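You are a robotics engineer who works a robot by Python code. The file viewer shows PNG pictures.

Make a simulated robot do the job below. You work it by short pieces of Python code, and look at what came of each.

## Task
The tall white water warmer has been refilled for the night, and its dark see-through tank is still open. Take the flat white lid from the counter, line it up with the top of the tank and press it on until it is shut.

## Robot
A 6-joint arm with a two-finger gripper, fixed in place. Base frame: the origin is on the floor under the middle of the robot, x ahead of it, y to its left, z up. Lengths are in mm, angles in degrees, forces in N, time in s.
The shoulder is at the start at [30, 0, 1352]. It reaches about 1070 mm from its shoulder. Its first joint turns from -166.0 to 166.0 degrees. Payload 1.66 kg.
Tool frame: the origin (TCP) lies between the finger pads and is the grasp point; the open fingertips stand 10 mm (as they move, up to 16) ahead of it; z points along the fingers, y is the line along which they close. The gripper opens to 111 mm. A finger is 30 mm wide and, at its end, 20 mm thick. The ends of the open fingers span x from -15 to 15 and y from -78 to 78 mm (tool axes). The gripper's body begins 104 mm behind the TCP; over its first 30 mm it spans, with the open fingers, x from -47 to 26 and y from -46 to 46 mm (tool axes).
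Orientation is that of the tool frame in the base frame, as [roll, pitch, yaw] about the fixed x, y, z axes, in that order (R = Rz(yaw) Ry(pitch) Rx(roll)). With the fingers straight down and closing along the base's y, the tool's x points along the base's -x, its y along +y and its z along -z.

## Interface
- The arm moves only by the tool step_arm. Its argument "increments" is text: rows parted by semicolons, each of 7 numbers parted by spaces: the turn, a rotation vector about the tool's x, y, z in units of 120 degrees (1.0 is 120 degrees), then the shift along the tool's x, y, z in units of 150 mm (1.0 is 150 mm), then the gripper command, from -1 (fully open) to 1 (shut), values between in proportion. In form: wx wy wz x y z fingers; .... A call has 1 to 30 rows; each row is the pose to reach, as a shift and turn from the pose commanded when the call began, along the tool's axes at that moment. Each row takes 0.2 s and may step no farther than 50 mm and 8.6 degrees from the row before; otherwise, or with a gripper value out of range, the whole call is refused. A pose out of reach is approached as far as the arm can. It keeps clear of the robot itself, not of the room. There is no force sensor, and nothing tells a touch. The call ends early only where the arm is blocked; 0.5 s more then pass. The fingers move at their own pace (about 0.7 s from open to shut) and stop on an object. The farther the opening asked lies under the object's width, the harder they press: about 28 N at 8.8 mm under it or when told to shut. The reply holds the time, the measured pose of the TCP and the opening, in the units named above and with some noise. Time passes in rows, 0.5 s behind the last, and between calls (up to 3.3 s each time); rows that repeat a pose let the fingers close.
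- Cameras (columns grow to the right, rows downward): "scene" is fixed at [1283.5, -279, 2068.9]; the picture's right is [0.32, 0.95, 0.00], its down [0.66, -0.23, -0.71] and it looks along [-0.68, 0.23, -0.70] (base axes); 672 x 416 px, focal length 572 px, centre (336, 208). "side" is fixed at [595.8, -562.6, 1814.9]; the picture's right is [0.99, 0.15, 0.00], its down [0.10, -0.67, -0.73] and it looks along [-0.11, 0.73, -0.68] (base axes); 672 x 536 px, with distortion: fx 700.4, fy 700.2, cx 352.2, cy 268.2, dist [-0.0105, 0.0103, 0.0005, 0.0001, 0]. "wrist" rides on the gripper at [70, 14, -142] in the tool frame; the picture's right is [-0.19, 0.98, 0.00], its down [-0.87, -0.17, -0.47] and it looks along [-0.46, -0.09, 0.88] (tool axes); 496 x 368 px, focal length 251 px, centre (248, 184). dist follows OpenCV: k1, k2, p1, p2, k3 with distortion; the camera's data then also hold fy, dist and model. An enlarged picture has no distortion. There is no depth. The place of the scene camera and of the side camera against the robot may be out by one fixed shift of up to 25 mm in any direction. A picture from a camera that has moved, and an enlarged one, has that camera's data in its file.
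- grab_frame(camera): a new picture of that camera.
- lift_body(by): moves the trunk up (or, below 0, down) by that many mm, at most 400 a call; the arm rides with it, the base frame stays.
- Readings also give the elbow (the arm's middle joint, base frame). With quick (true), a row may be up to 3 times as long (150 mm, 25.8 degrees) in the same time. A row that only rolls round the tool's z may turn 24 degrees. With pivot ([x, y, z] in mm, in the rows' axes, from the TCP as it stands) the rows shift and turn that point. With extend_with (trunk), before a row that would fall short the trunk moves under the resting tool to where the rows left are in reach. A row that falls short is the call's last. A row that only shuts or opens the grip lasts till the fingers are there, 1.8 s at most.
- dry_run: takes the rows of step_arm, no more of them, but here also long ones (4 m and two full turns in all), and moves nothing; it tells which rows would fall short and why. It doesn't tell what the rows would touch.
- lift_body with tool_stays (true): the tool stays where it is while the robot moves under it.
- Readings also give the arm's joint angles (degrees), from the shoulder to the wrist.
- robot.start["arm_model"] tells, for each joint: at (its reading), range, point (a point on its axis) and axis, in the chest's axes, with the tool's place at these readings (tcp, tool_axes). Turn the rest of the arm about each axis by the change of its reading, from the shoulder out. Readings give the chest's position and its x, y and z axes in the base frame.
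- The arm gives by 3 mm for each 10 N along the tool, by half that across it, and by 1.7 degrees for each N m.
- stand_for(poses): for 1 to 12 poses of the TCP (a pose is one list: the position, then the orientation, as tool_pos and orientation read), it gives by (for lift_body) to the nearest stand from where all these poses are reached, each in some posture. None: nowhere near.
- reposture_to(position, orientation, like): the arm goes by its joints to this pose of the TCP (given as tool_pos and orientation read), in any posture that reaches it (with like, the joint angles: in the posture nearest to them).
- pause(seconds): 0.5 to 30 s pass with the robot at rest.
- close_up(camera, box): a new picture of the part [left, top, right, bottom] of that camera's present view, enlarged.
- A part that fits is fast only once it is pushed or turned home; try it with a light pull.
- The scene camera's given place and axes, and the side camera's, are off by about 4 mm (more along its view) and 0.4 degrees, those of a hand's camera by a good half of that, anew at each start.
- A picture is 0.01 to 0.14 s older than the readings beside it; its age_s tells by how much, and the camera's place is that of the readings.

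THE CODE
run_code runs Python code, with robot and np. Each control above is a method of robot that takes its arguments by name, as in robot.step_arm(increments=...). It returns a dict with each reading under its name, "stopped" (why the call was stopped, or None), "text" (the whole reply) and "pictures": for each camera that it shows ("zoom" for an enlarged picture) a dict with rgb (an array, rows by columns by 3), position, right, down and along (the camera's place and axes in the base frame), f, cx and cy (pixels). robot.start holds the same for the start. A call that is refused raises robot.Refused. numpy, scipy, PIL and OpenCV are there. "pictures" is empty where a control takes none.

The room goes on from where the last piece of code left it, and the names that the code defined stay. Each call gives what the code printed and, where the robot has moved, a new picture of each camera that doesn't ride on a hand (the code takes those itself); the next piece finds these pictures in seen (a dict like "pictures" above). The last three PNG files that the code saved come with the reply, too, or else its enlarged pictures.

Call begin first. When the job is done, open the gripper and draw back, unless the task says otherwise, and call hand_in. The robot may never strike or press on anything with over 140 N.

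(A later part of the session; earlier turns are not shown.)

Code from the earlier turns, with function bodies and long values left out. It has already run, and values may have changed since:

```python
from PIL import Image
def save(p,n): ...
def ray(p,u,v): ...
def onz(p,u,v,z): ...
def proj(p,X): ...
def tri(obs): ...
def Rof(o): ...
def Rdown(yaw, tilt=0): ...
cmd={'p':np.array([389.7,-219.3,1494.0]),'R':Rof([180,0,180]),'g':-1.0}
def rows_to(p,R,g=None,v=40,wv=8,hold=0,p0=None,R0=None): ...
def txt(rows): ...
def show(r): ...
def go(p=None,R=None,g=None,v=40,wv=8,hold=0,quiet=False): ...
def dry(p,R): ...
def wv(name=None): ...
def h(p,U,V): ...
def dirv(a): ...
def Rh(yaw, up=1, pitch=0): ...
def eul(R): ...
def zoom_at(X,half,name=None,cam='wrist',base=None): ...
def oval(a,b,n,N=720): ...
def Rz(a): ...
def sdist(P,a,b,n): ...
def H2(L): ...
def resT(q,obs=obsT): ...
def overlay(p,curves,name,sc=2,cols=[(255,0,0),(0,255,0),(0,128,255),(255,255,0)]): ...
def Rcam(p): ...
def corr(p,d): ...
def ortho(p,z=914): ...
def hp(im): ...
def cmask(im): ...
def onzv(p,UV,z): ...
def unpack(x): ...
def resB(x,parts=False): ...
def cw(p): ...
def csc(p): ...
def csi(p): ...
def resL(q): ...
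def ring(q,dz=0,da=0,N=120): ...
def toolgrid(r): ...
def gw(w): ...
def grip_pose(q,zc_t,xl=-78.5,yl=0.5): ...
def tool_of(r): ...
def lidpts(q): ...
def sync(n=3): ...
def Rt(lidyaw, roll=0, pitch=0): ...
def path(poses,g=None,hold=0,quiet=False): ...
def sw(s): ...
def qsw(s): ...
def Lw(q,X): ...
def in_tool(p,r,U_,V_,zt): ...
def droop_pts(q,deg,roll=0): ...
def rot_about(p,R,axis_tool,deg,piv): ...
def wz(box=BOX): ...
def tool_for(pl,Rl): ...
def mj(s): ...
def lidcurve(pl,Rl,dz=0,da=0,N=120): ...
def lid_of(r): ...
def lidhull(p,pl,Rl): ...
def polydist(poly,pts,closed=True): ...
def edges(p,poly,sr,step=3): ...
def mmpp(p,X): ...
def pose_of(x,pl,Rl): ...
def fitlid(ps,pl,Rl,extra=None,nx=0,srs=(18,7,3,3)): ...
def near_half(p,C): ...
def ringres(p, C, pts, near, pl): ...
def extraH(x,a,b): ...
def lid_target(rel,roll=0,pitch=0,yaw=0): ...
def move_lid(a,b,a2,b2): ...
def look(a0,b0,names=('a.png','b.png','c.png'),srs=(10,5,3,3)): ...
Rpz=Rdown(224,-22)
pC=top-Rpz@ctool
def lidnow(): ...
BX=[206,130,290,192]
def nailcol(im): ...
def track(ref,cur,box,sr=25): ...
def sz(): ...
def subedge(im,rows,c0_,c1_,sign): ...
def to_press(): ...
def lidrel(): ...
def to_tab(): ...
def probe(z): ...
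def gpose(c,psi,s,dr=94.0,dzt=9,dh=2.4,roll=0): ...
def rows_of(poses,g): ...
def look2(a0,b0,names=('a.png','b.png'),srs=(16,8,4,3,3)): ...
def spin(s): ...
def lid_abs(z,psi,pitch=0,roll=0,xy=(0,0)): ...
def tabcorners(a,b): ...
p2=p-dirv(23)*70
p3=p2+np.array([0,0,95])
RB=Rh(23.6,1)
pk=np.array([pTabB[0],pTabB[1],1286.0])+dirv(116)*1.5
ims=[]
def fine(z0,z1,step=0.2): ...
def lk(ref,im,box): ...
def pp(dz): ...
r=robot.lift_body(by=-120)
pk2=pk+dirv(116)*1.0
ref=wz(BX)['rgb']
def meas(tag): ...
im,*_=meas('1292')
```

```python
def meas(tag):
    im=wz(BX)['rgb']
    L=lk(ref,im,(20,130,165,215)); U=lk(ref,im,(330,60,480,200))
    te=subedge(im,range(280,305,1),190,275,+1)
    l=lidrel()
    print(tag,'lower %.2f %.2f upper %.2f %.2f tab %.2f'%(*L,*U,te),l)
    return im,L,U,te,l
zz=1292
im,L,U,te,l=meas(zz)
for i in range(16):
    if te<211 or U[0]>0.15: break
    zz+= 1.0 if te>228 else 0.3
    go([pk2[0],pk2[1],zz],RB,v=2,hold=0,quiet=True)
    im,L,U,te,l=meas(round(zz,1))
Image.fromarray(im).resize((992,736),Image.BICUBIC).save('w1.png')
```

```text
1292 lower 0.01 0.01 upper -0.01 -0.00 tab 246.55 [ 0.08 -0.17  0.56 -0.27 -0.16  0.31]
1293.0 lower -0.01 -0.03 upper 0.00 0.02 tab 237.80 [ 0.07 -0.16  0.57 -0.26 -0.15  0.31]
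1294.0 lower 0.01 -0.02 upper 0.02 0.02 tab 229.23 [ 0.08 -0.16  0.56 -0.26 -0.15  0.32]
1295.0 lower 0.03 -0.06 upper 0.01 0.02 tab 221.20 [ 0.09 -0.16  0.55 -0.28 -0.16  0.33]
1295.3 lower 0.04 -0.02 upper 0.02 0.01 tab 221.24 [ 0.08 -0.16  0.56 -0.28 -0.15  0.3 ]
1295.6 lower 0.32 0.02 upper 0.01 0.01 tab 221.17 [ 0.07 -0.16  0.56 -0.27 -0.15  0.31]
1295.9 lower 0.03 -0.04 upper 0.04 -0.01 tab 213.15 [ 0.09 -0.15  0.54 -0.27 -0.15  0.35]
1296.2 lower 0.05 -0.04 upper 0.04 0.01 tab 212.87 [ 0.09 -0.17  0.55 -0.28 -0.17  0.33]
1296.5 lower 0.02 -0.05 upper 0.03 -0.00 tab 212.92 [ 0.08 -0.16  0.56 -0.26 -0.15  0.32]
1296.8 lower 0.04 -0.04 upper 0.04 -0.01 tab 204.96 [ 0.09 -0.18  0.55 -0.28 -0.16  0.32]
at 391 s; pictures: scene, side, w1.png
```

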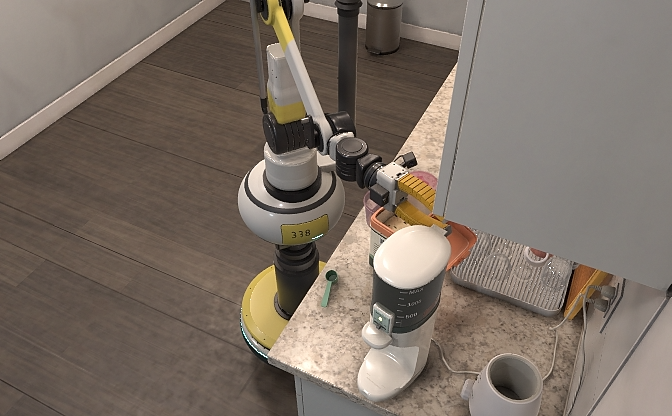

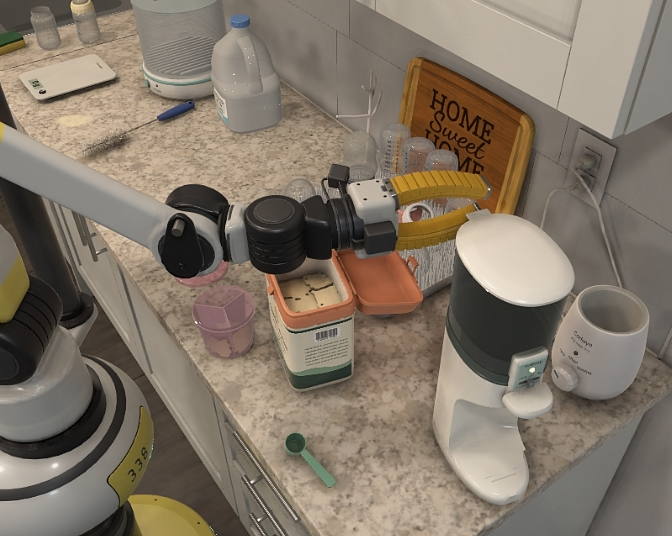

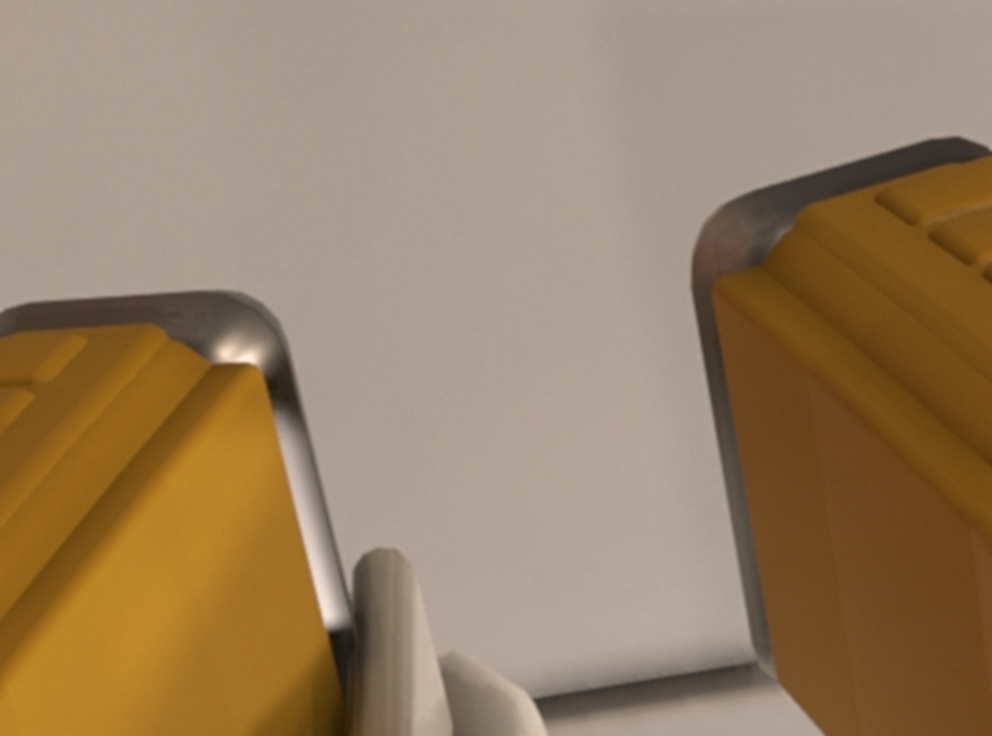

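```python
p0=cmd['p'].copy()
for th in np.arange(0.5,5.1,0.5):
    p_,R_=rot_about(p0,RB,[0,0,1],-th,np.zeros(3))
    r=go(p_,R_,hold=0,quiet=True)
    im,L,U,te,l=meas('%.1f %s'%(th,np.round(r['orientation'],1)))
    if U[0]>0.85 or l[2]>0.75: break
Image.fromarray(im).resize((992,736),Image.BICUBIC).save('w1.png')
```

```text
0.5 [ 90.2   0.4 113.5] lower 0.06 -0.05 upper 0.07 -0.03 tab 204.97 [ 0.08 -0.16  0.56 -0.28 -0.14  0.31]
1.0 [ 89.9   0.8 113.4] lower 0.12 -0.11 upper 0.08 -0.02 tab 203.64 [ 0.1  -0.17  0.55 -0.28 -0.17  0.33]
1.5 [ 89.8   1.5 113.5] lower -0.27 -0.17 upper 0.48 -0.09 tab 203.26 [ 0.08 -0.16  0.56 -0.28 -0.14  0.31]
2.0 [ 90.2   1.8 113.5] lower 0.33 -0.19 upper 0.12 0.01 tab 203.90 [ 0.08 -0.17  0.55 -0.28 -0.15  0.32]
2.5 [ 90.2   2.5 113.5] lower 0.47 -0.19 upper 0.14 0.01 tab 203.73 [ 0.11 -0.17  0.55 -0.28 -0.17  0.35]
3.0 [ 89.8   2.7 113.4] lower -0.05 -0.10 upper 0.55 -0.09 tab 202.48 [ 0.11 -0.16  0.56 -0.28 -0.17  0.35]
3.5 [ 90.    3.3 113.6] lower 0.64 -0.14 upper 0.10 0.05 tab 203.80 [ 0.08 -0.16  0.55 -0.27 -0.16  0.33]
4.0 [ 90.1   3.9 113.6] lower 0.17 -0.12 upper 0.46 -0.03 tab 203.25 [ 0.08 -0.16  0.56 -0.27 -0.16  0.32]
4.5 [ 90.2   4.7 113.5] lower 0.10 -0.02 upper 0.61 -0.05 tab 202.94 [ 0.08 -0.16  0.56 -0.28 -0.15  0.33]
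5.0 [ 90.1   4.7 113.5] lower 0.14 0.18 upper 0.50 -0.01 tab 203.05 [ 0.08 -0.17  0.56 -0.27 -0.15  0.3 ]
at 395 s; pictures: scene, side, w1.png
```

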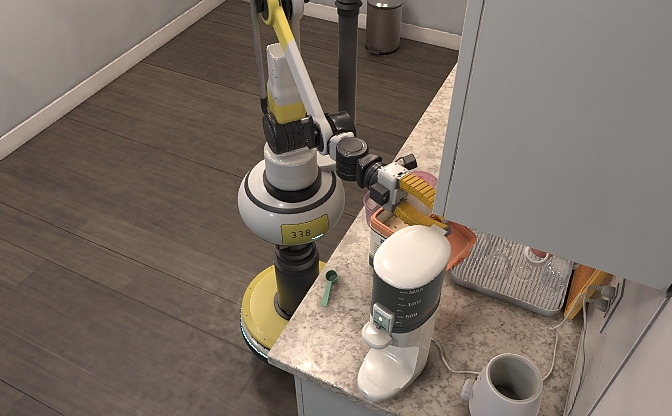

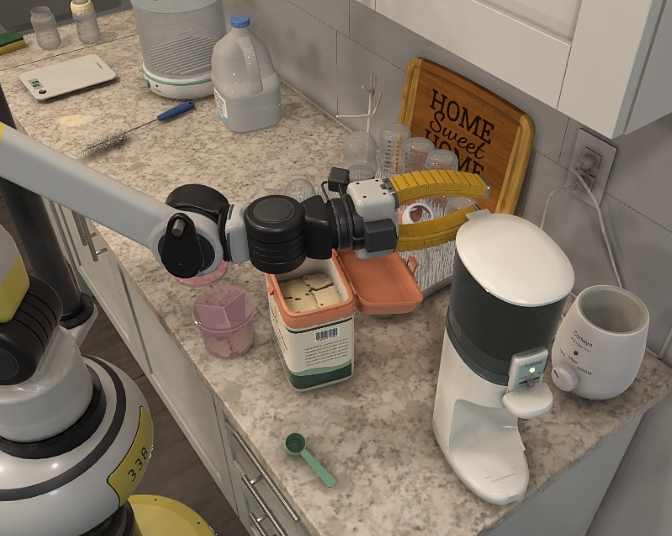

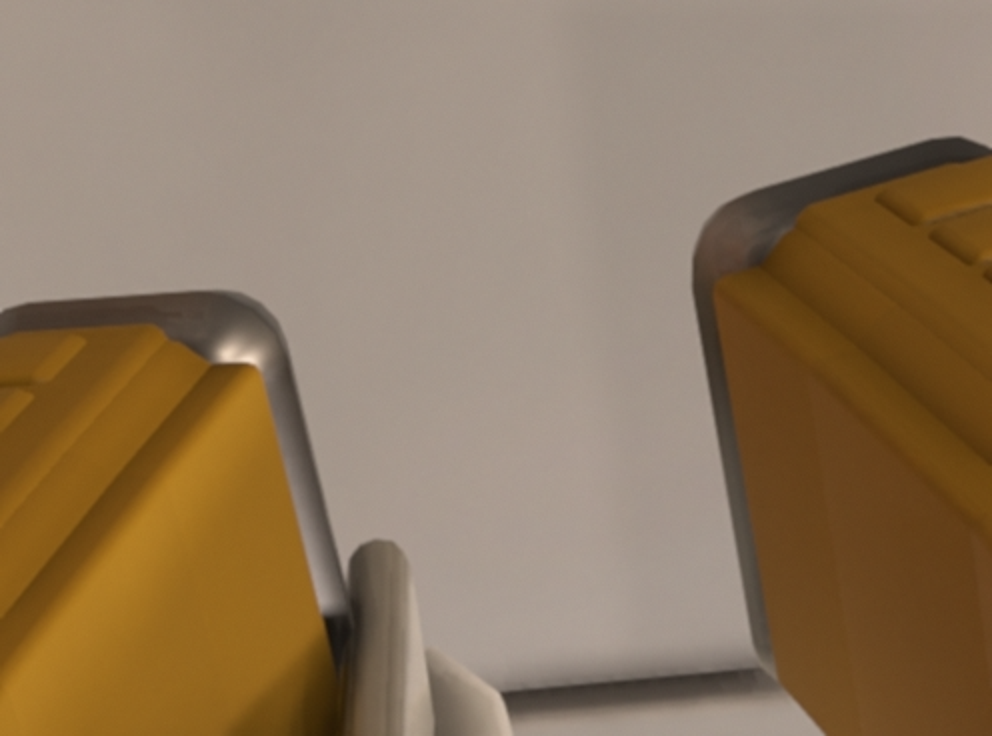

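```python
for i,im_ in enumerate(ims):
    print(i,np.round(lk(ims[1],im_,(20,130,165,215)),2),np.round(lk(ims[1],im_,(330,60,480,200)),2))
for k in range(3): im,L,U,te,l=meas('now')
s_,d_=lidnow()
Image.fromarray(s_['rgb']).resize((1344,832),Image.BICUBIC).save('s.png')
```

```text
0 [0.28 0.04] [-0.02 -0.02]
1 [0. 0.] [0. 0.]
2 [ 0.04 -0.01] [0.02 0.01]
3 [ 0.04 -0.02] [ 0.03 -0.  ]
4 [-0.26 -0.08] [ 0.24 -0.07]
5 [-0.35 -0.04] [ 0.33 -0.08]
6 [-0.3  -0.06] [ 0.29 -0.05]
now lower 0.15 0.15 upper 0.49 -0.02 tab 203.03 [ 0.1  -0.17  0.55 -0.28 -0.16  0.33]
now lower 0.15 0.17 upper 0.50 -0.00 tab 203.07 [ 0.08 -0.17  0.56 -0.28 -0.16  0.33]
now lower 0.15 0.14 upper 0.47 -0.02 tab 203.03 [ 0.09 -0.16  0.56 -0.27 -0.16  0.29]
   lid [ 0.09 -0.16  0.57] [-0.26 -0.17  0.32]
at 395 s; pictures: s.png
```

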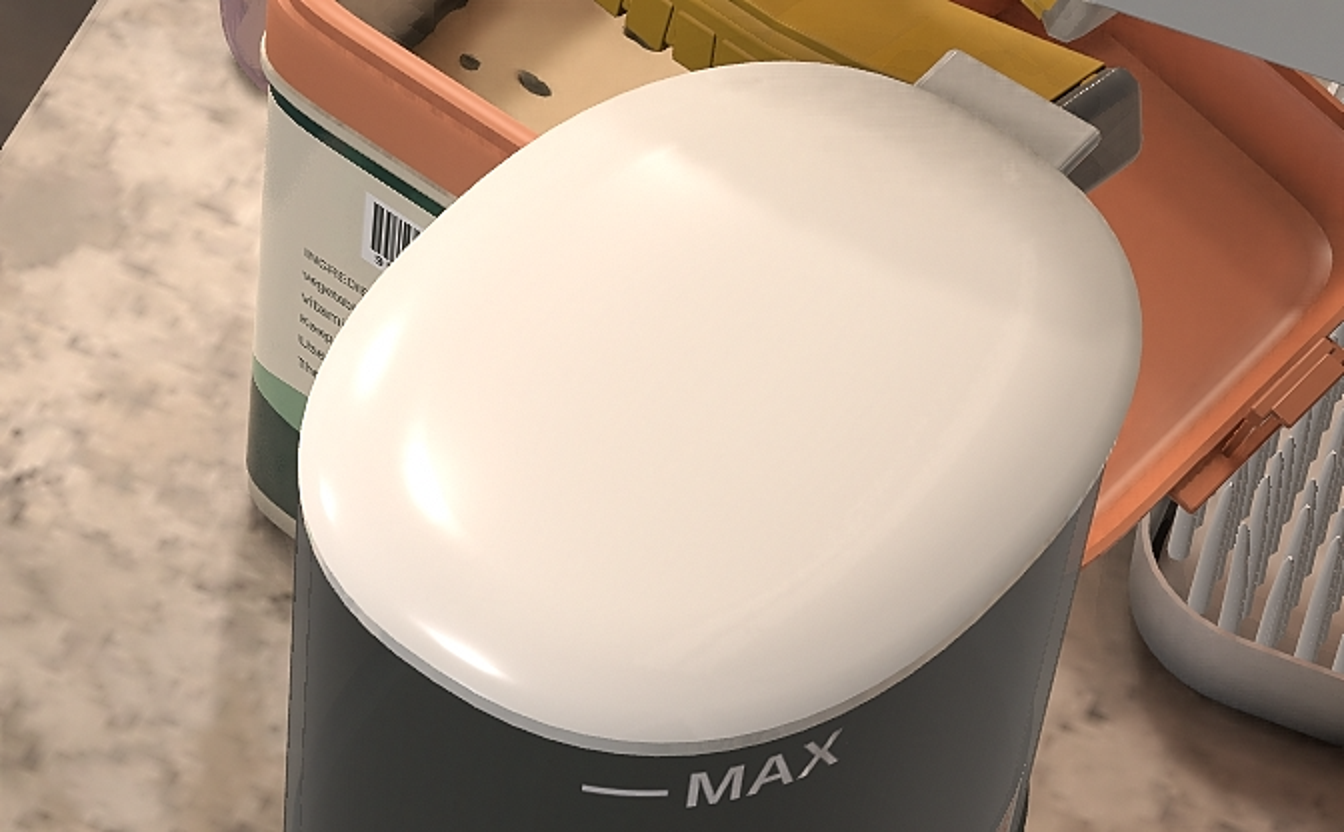

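```python
path([rot_about(p0,RB,[0,0,1],-th,np.zeros(3)) for th in (4,3,2,1,0)])
im,L,U,te,l=meas('level')
for i in range(12):
    if U[0]>0.8 or l[2]>0.75 or te<202.5: break
    zz+=0.2
    go([pk2[0],pk2[1],zz],RB,v=2,hold=0,quiet=True)
    im,L,U,te,l=meas(round(zz,1))
im,L,U,te,l=meas('again')
Image.fromarray(im).resize((992,736),Image.BICUBIC).save('w1.png')
```

```text
t 396.1 pos [644.3, 142.0, 1294.3] ori [90.2, 0.2, 113.5] w 25.0 J [-6.4, 0.1, 0.0, 123.7, 89.8, 17.1, 0.0] elb [29.1, 1.6, 1486.4] trunk [-109.0, 481.0] stopped None
  err [-1.5 -1.5 -2.5] [-0.26  0.1  -0.1 ]
level lower 0.05 -0.05 upper 0.04 -0.01 tab 208.13 [ 0.1  -0.17  0.56 -0.27 -0.18  0.32]
1297.0 lower 0.05 -0.06 upper 0.04 -0.01 tab 207.02 [ 0.08 -0.17  0.56 -0.27 -0.16  0.31]
1297.2 lower -1.18 -0.03 upper 0.96 -0.23 tab 201.87 [ 0.08 -0.17  0.56 -0.28 -0.15  0.32]
again lower -1.16 -0.04 upper 0.96 -0.22 tab 201.91 [ 0.07 -0.18  0.55 -0.27 -0.14  0.32]
at 397 s; pictures: scene, side, w1.png
```

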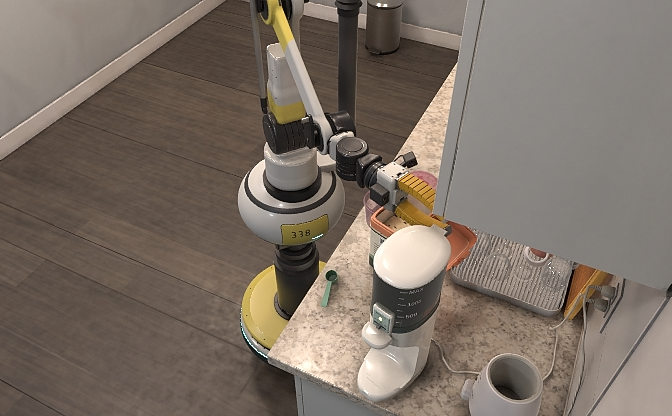

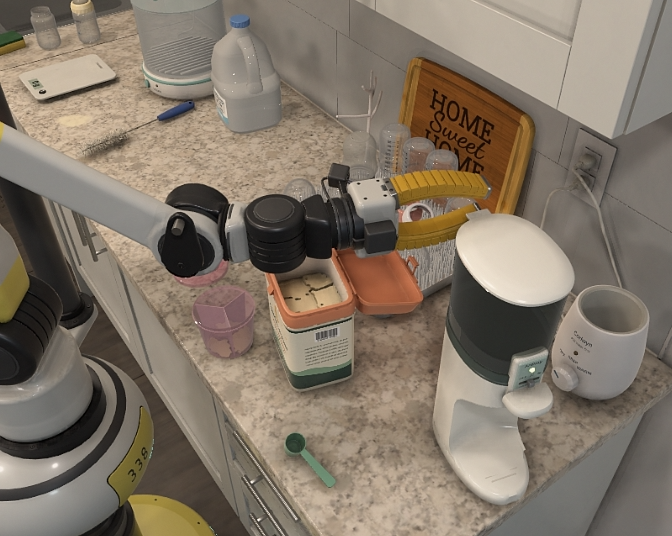

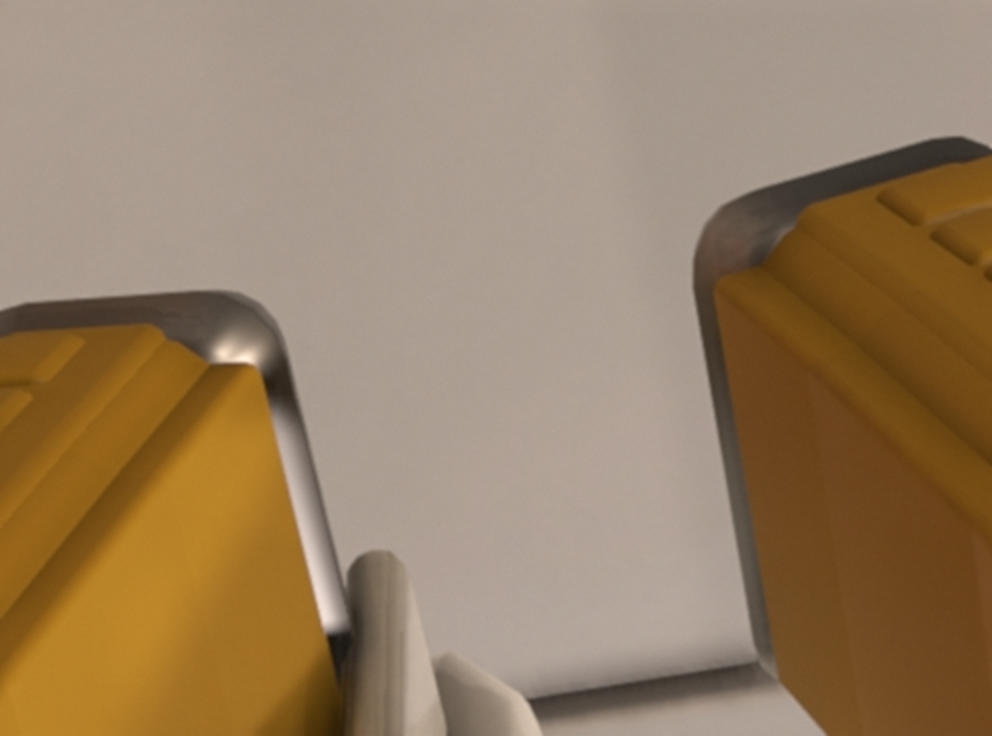

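```python
go([pk2[0],pk2[1],1288],RB,v=3,quiet=True)
meas('off')
go(np.array([pk2[0],pk2[1],1288])+dirv(116)*22,RB,v=8,quiet=True)
go(p2+[0,0,3],RB,v=25,quiet=True)
go(p3,RB,quiet=True)
go([540,60,1400],Rh(15,1),g=-1,hold=3)
r=robot.pause(seconds=2)
s_,d_=lidnow()
st=robot.start['pictures']
now={c:robot.grab_frame(camera=c)['pictures'][c] for c in ('scene','side')}
Image.fromarray(np.hstack([st['side']['rgb'],now['side']['rgb']])).save('cmp_side.png')
Image.fromarray(np.hstack([st['scene']['rgb'],now['scene']['rgb']])).save('cmp_scene.png')
Image.fromarray(d_['rgb']).save('lid.png')
```

```text
off lower 0.31 0.03 upper 0.04 -0.01 tab 263.68 [ 0.09 -0.15  0.53 -0.29 -0.13  0.38]
t 402.8 pos [538.3, 59.3, 1399.0] ori [90.0, 0.2, 105.0] w 110.7 J [1.2, -27.9, 0.0, 97.4, 89.9, 16.3, -0.1] elb [-144.0, 1.9, 1443.3] trunk [-109.0, 481.0] stopped None
  err [-1.7 -0.7 -1. ] [-0.19 -0.05 -0.  ]
   lid [ 0.07 -0.16  0.54] [-0.31 -0.12  0.34]
at 405 s; pictures: scene, side, cmp_side.png, cmp_scene.png, lid.png
```

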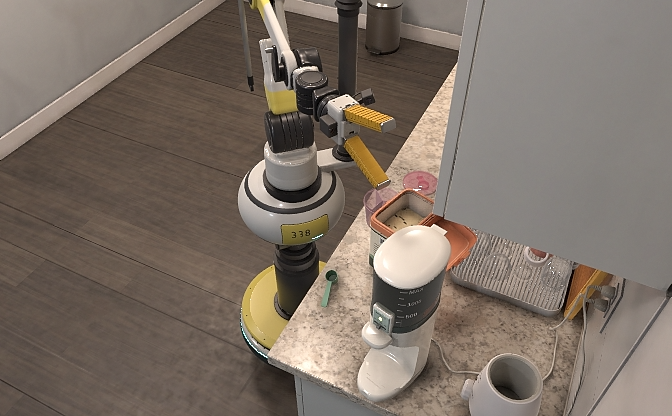

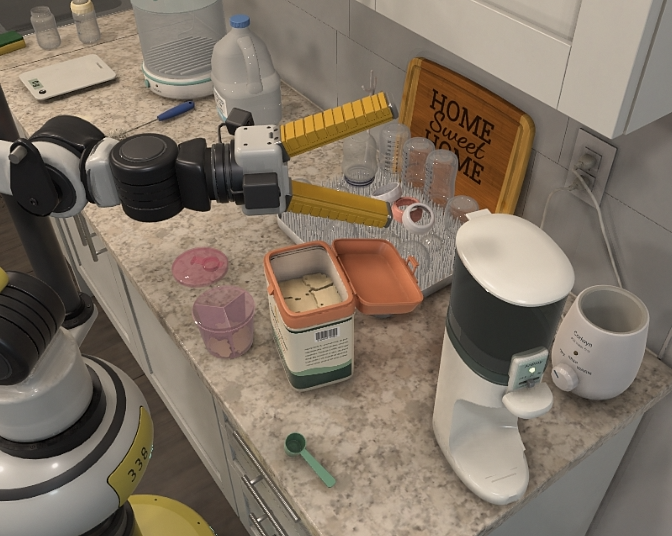

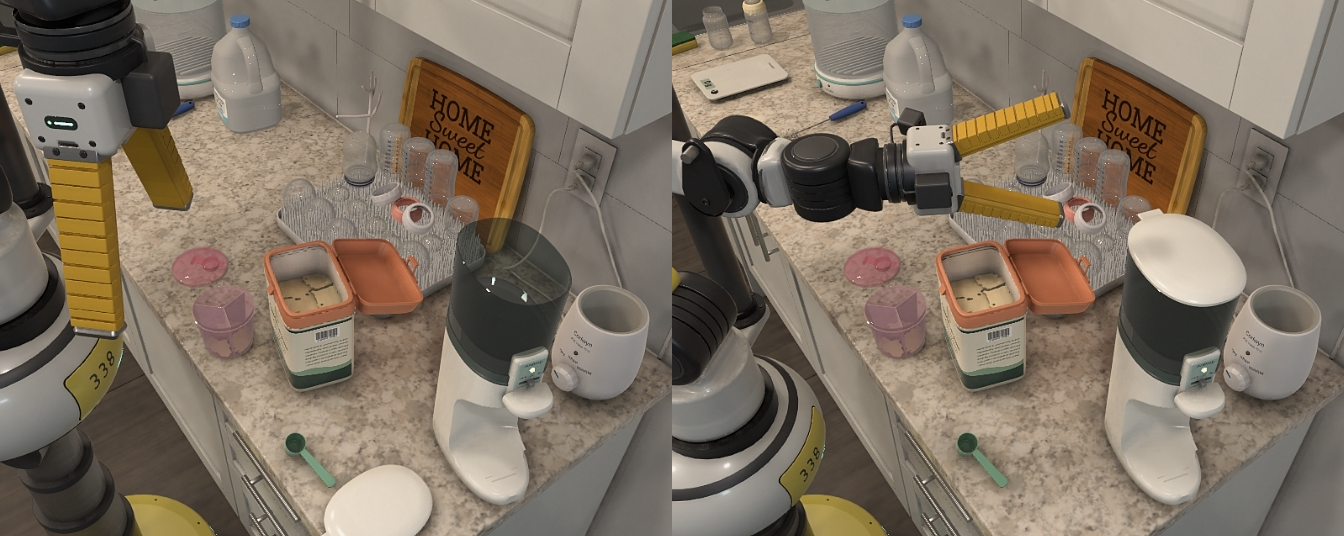

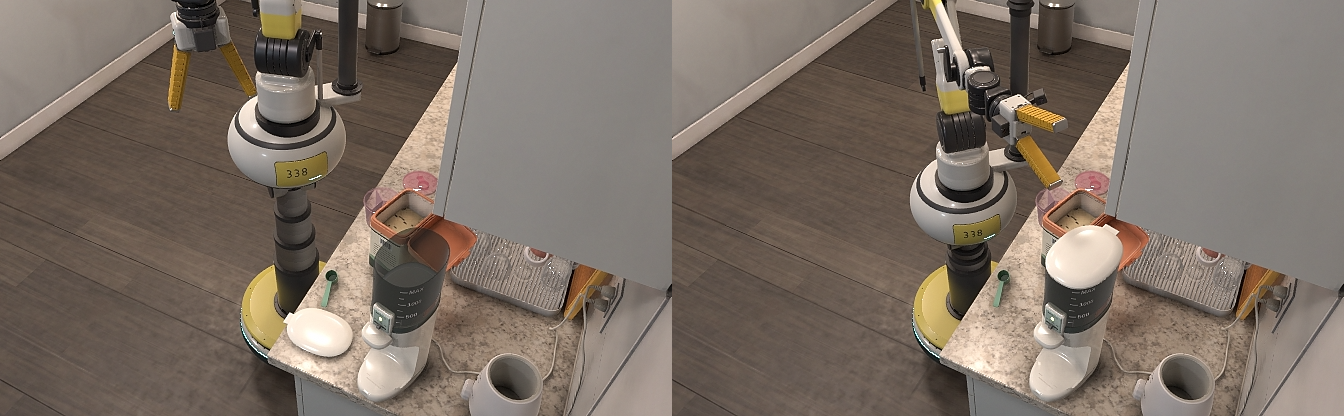

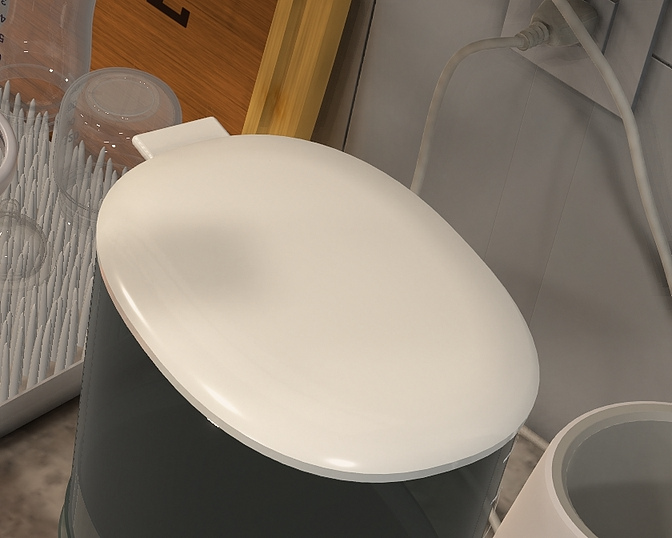

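Request:
hand_in()

```text
Handed in.
```

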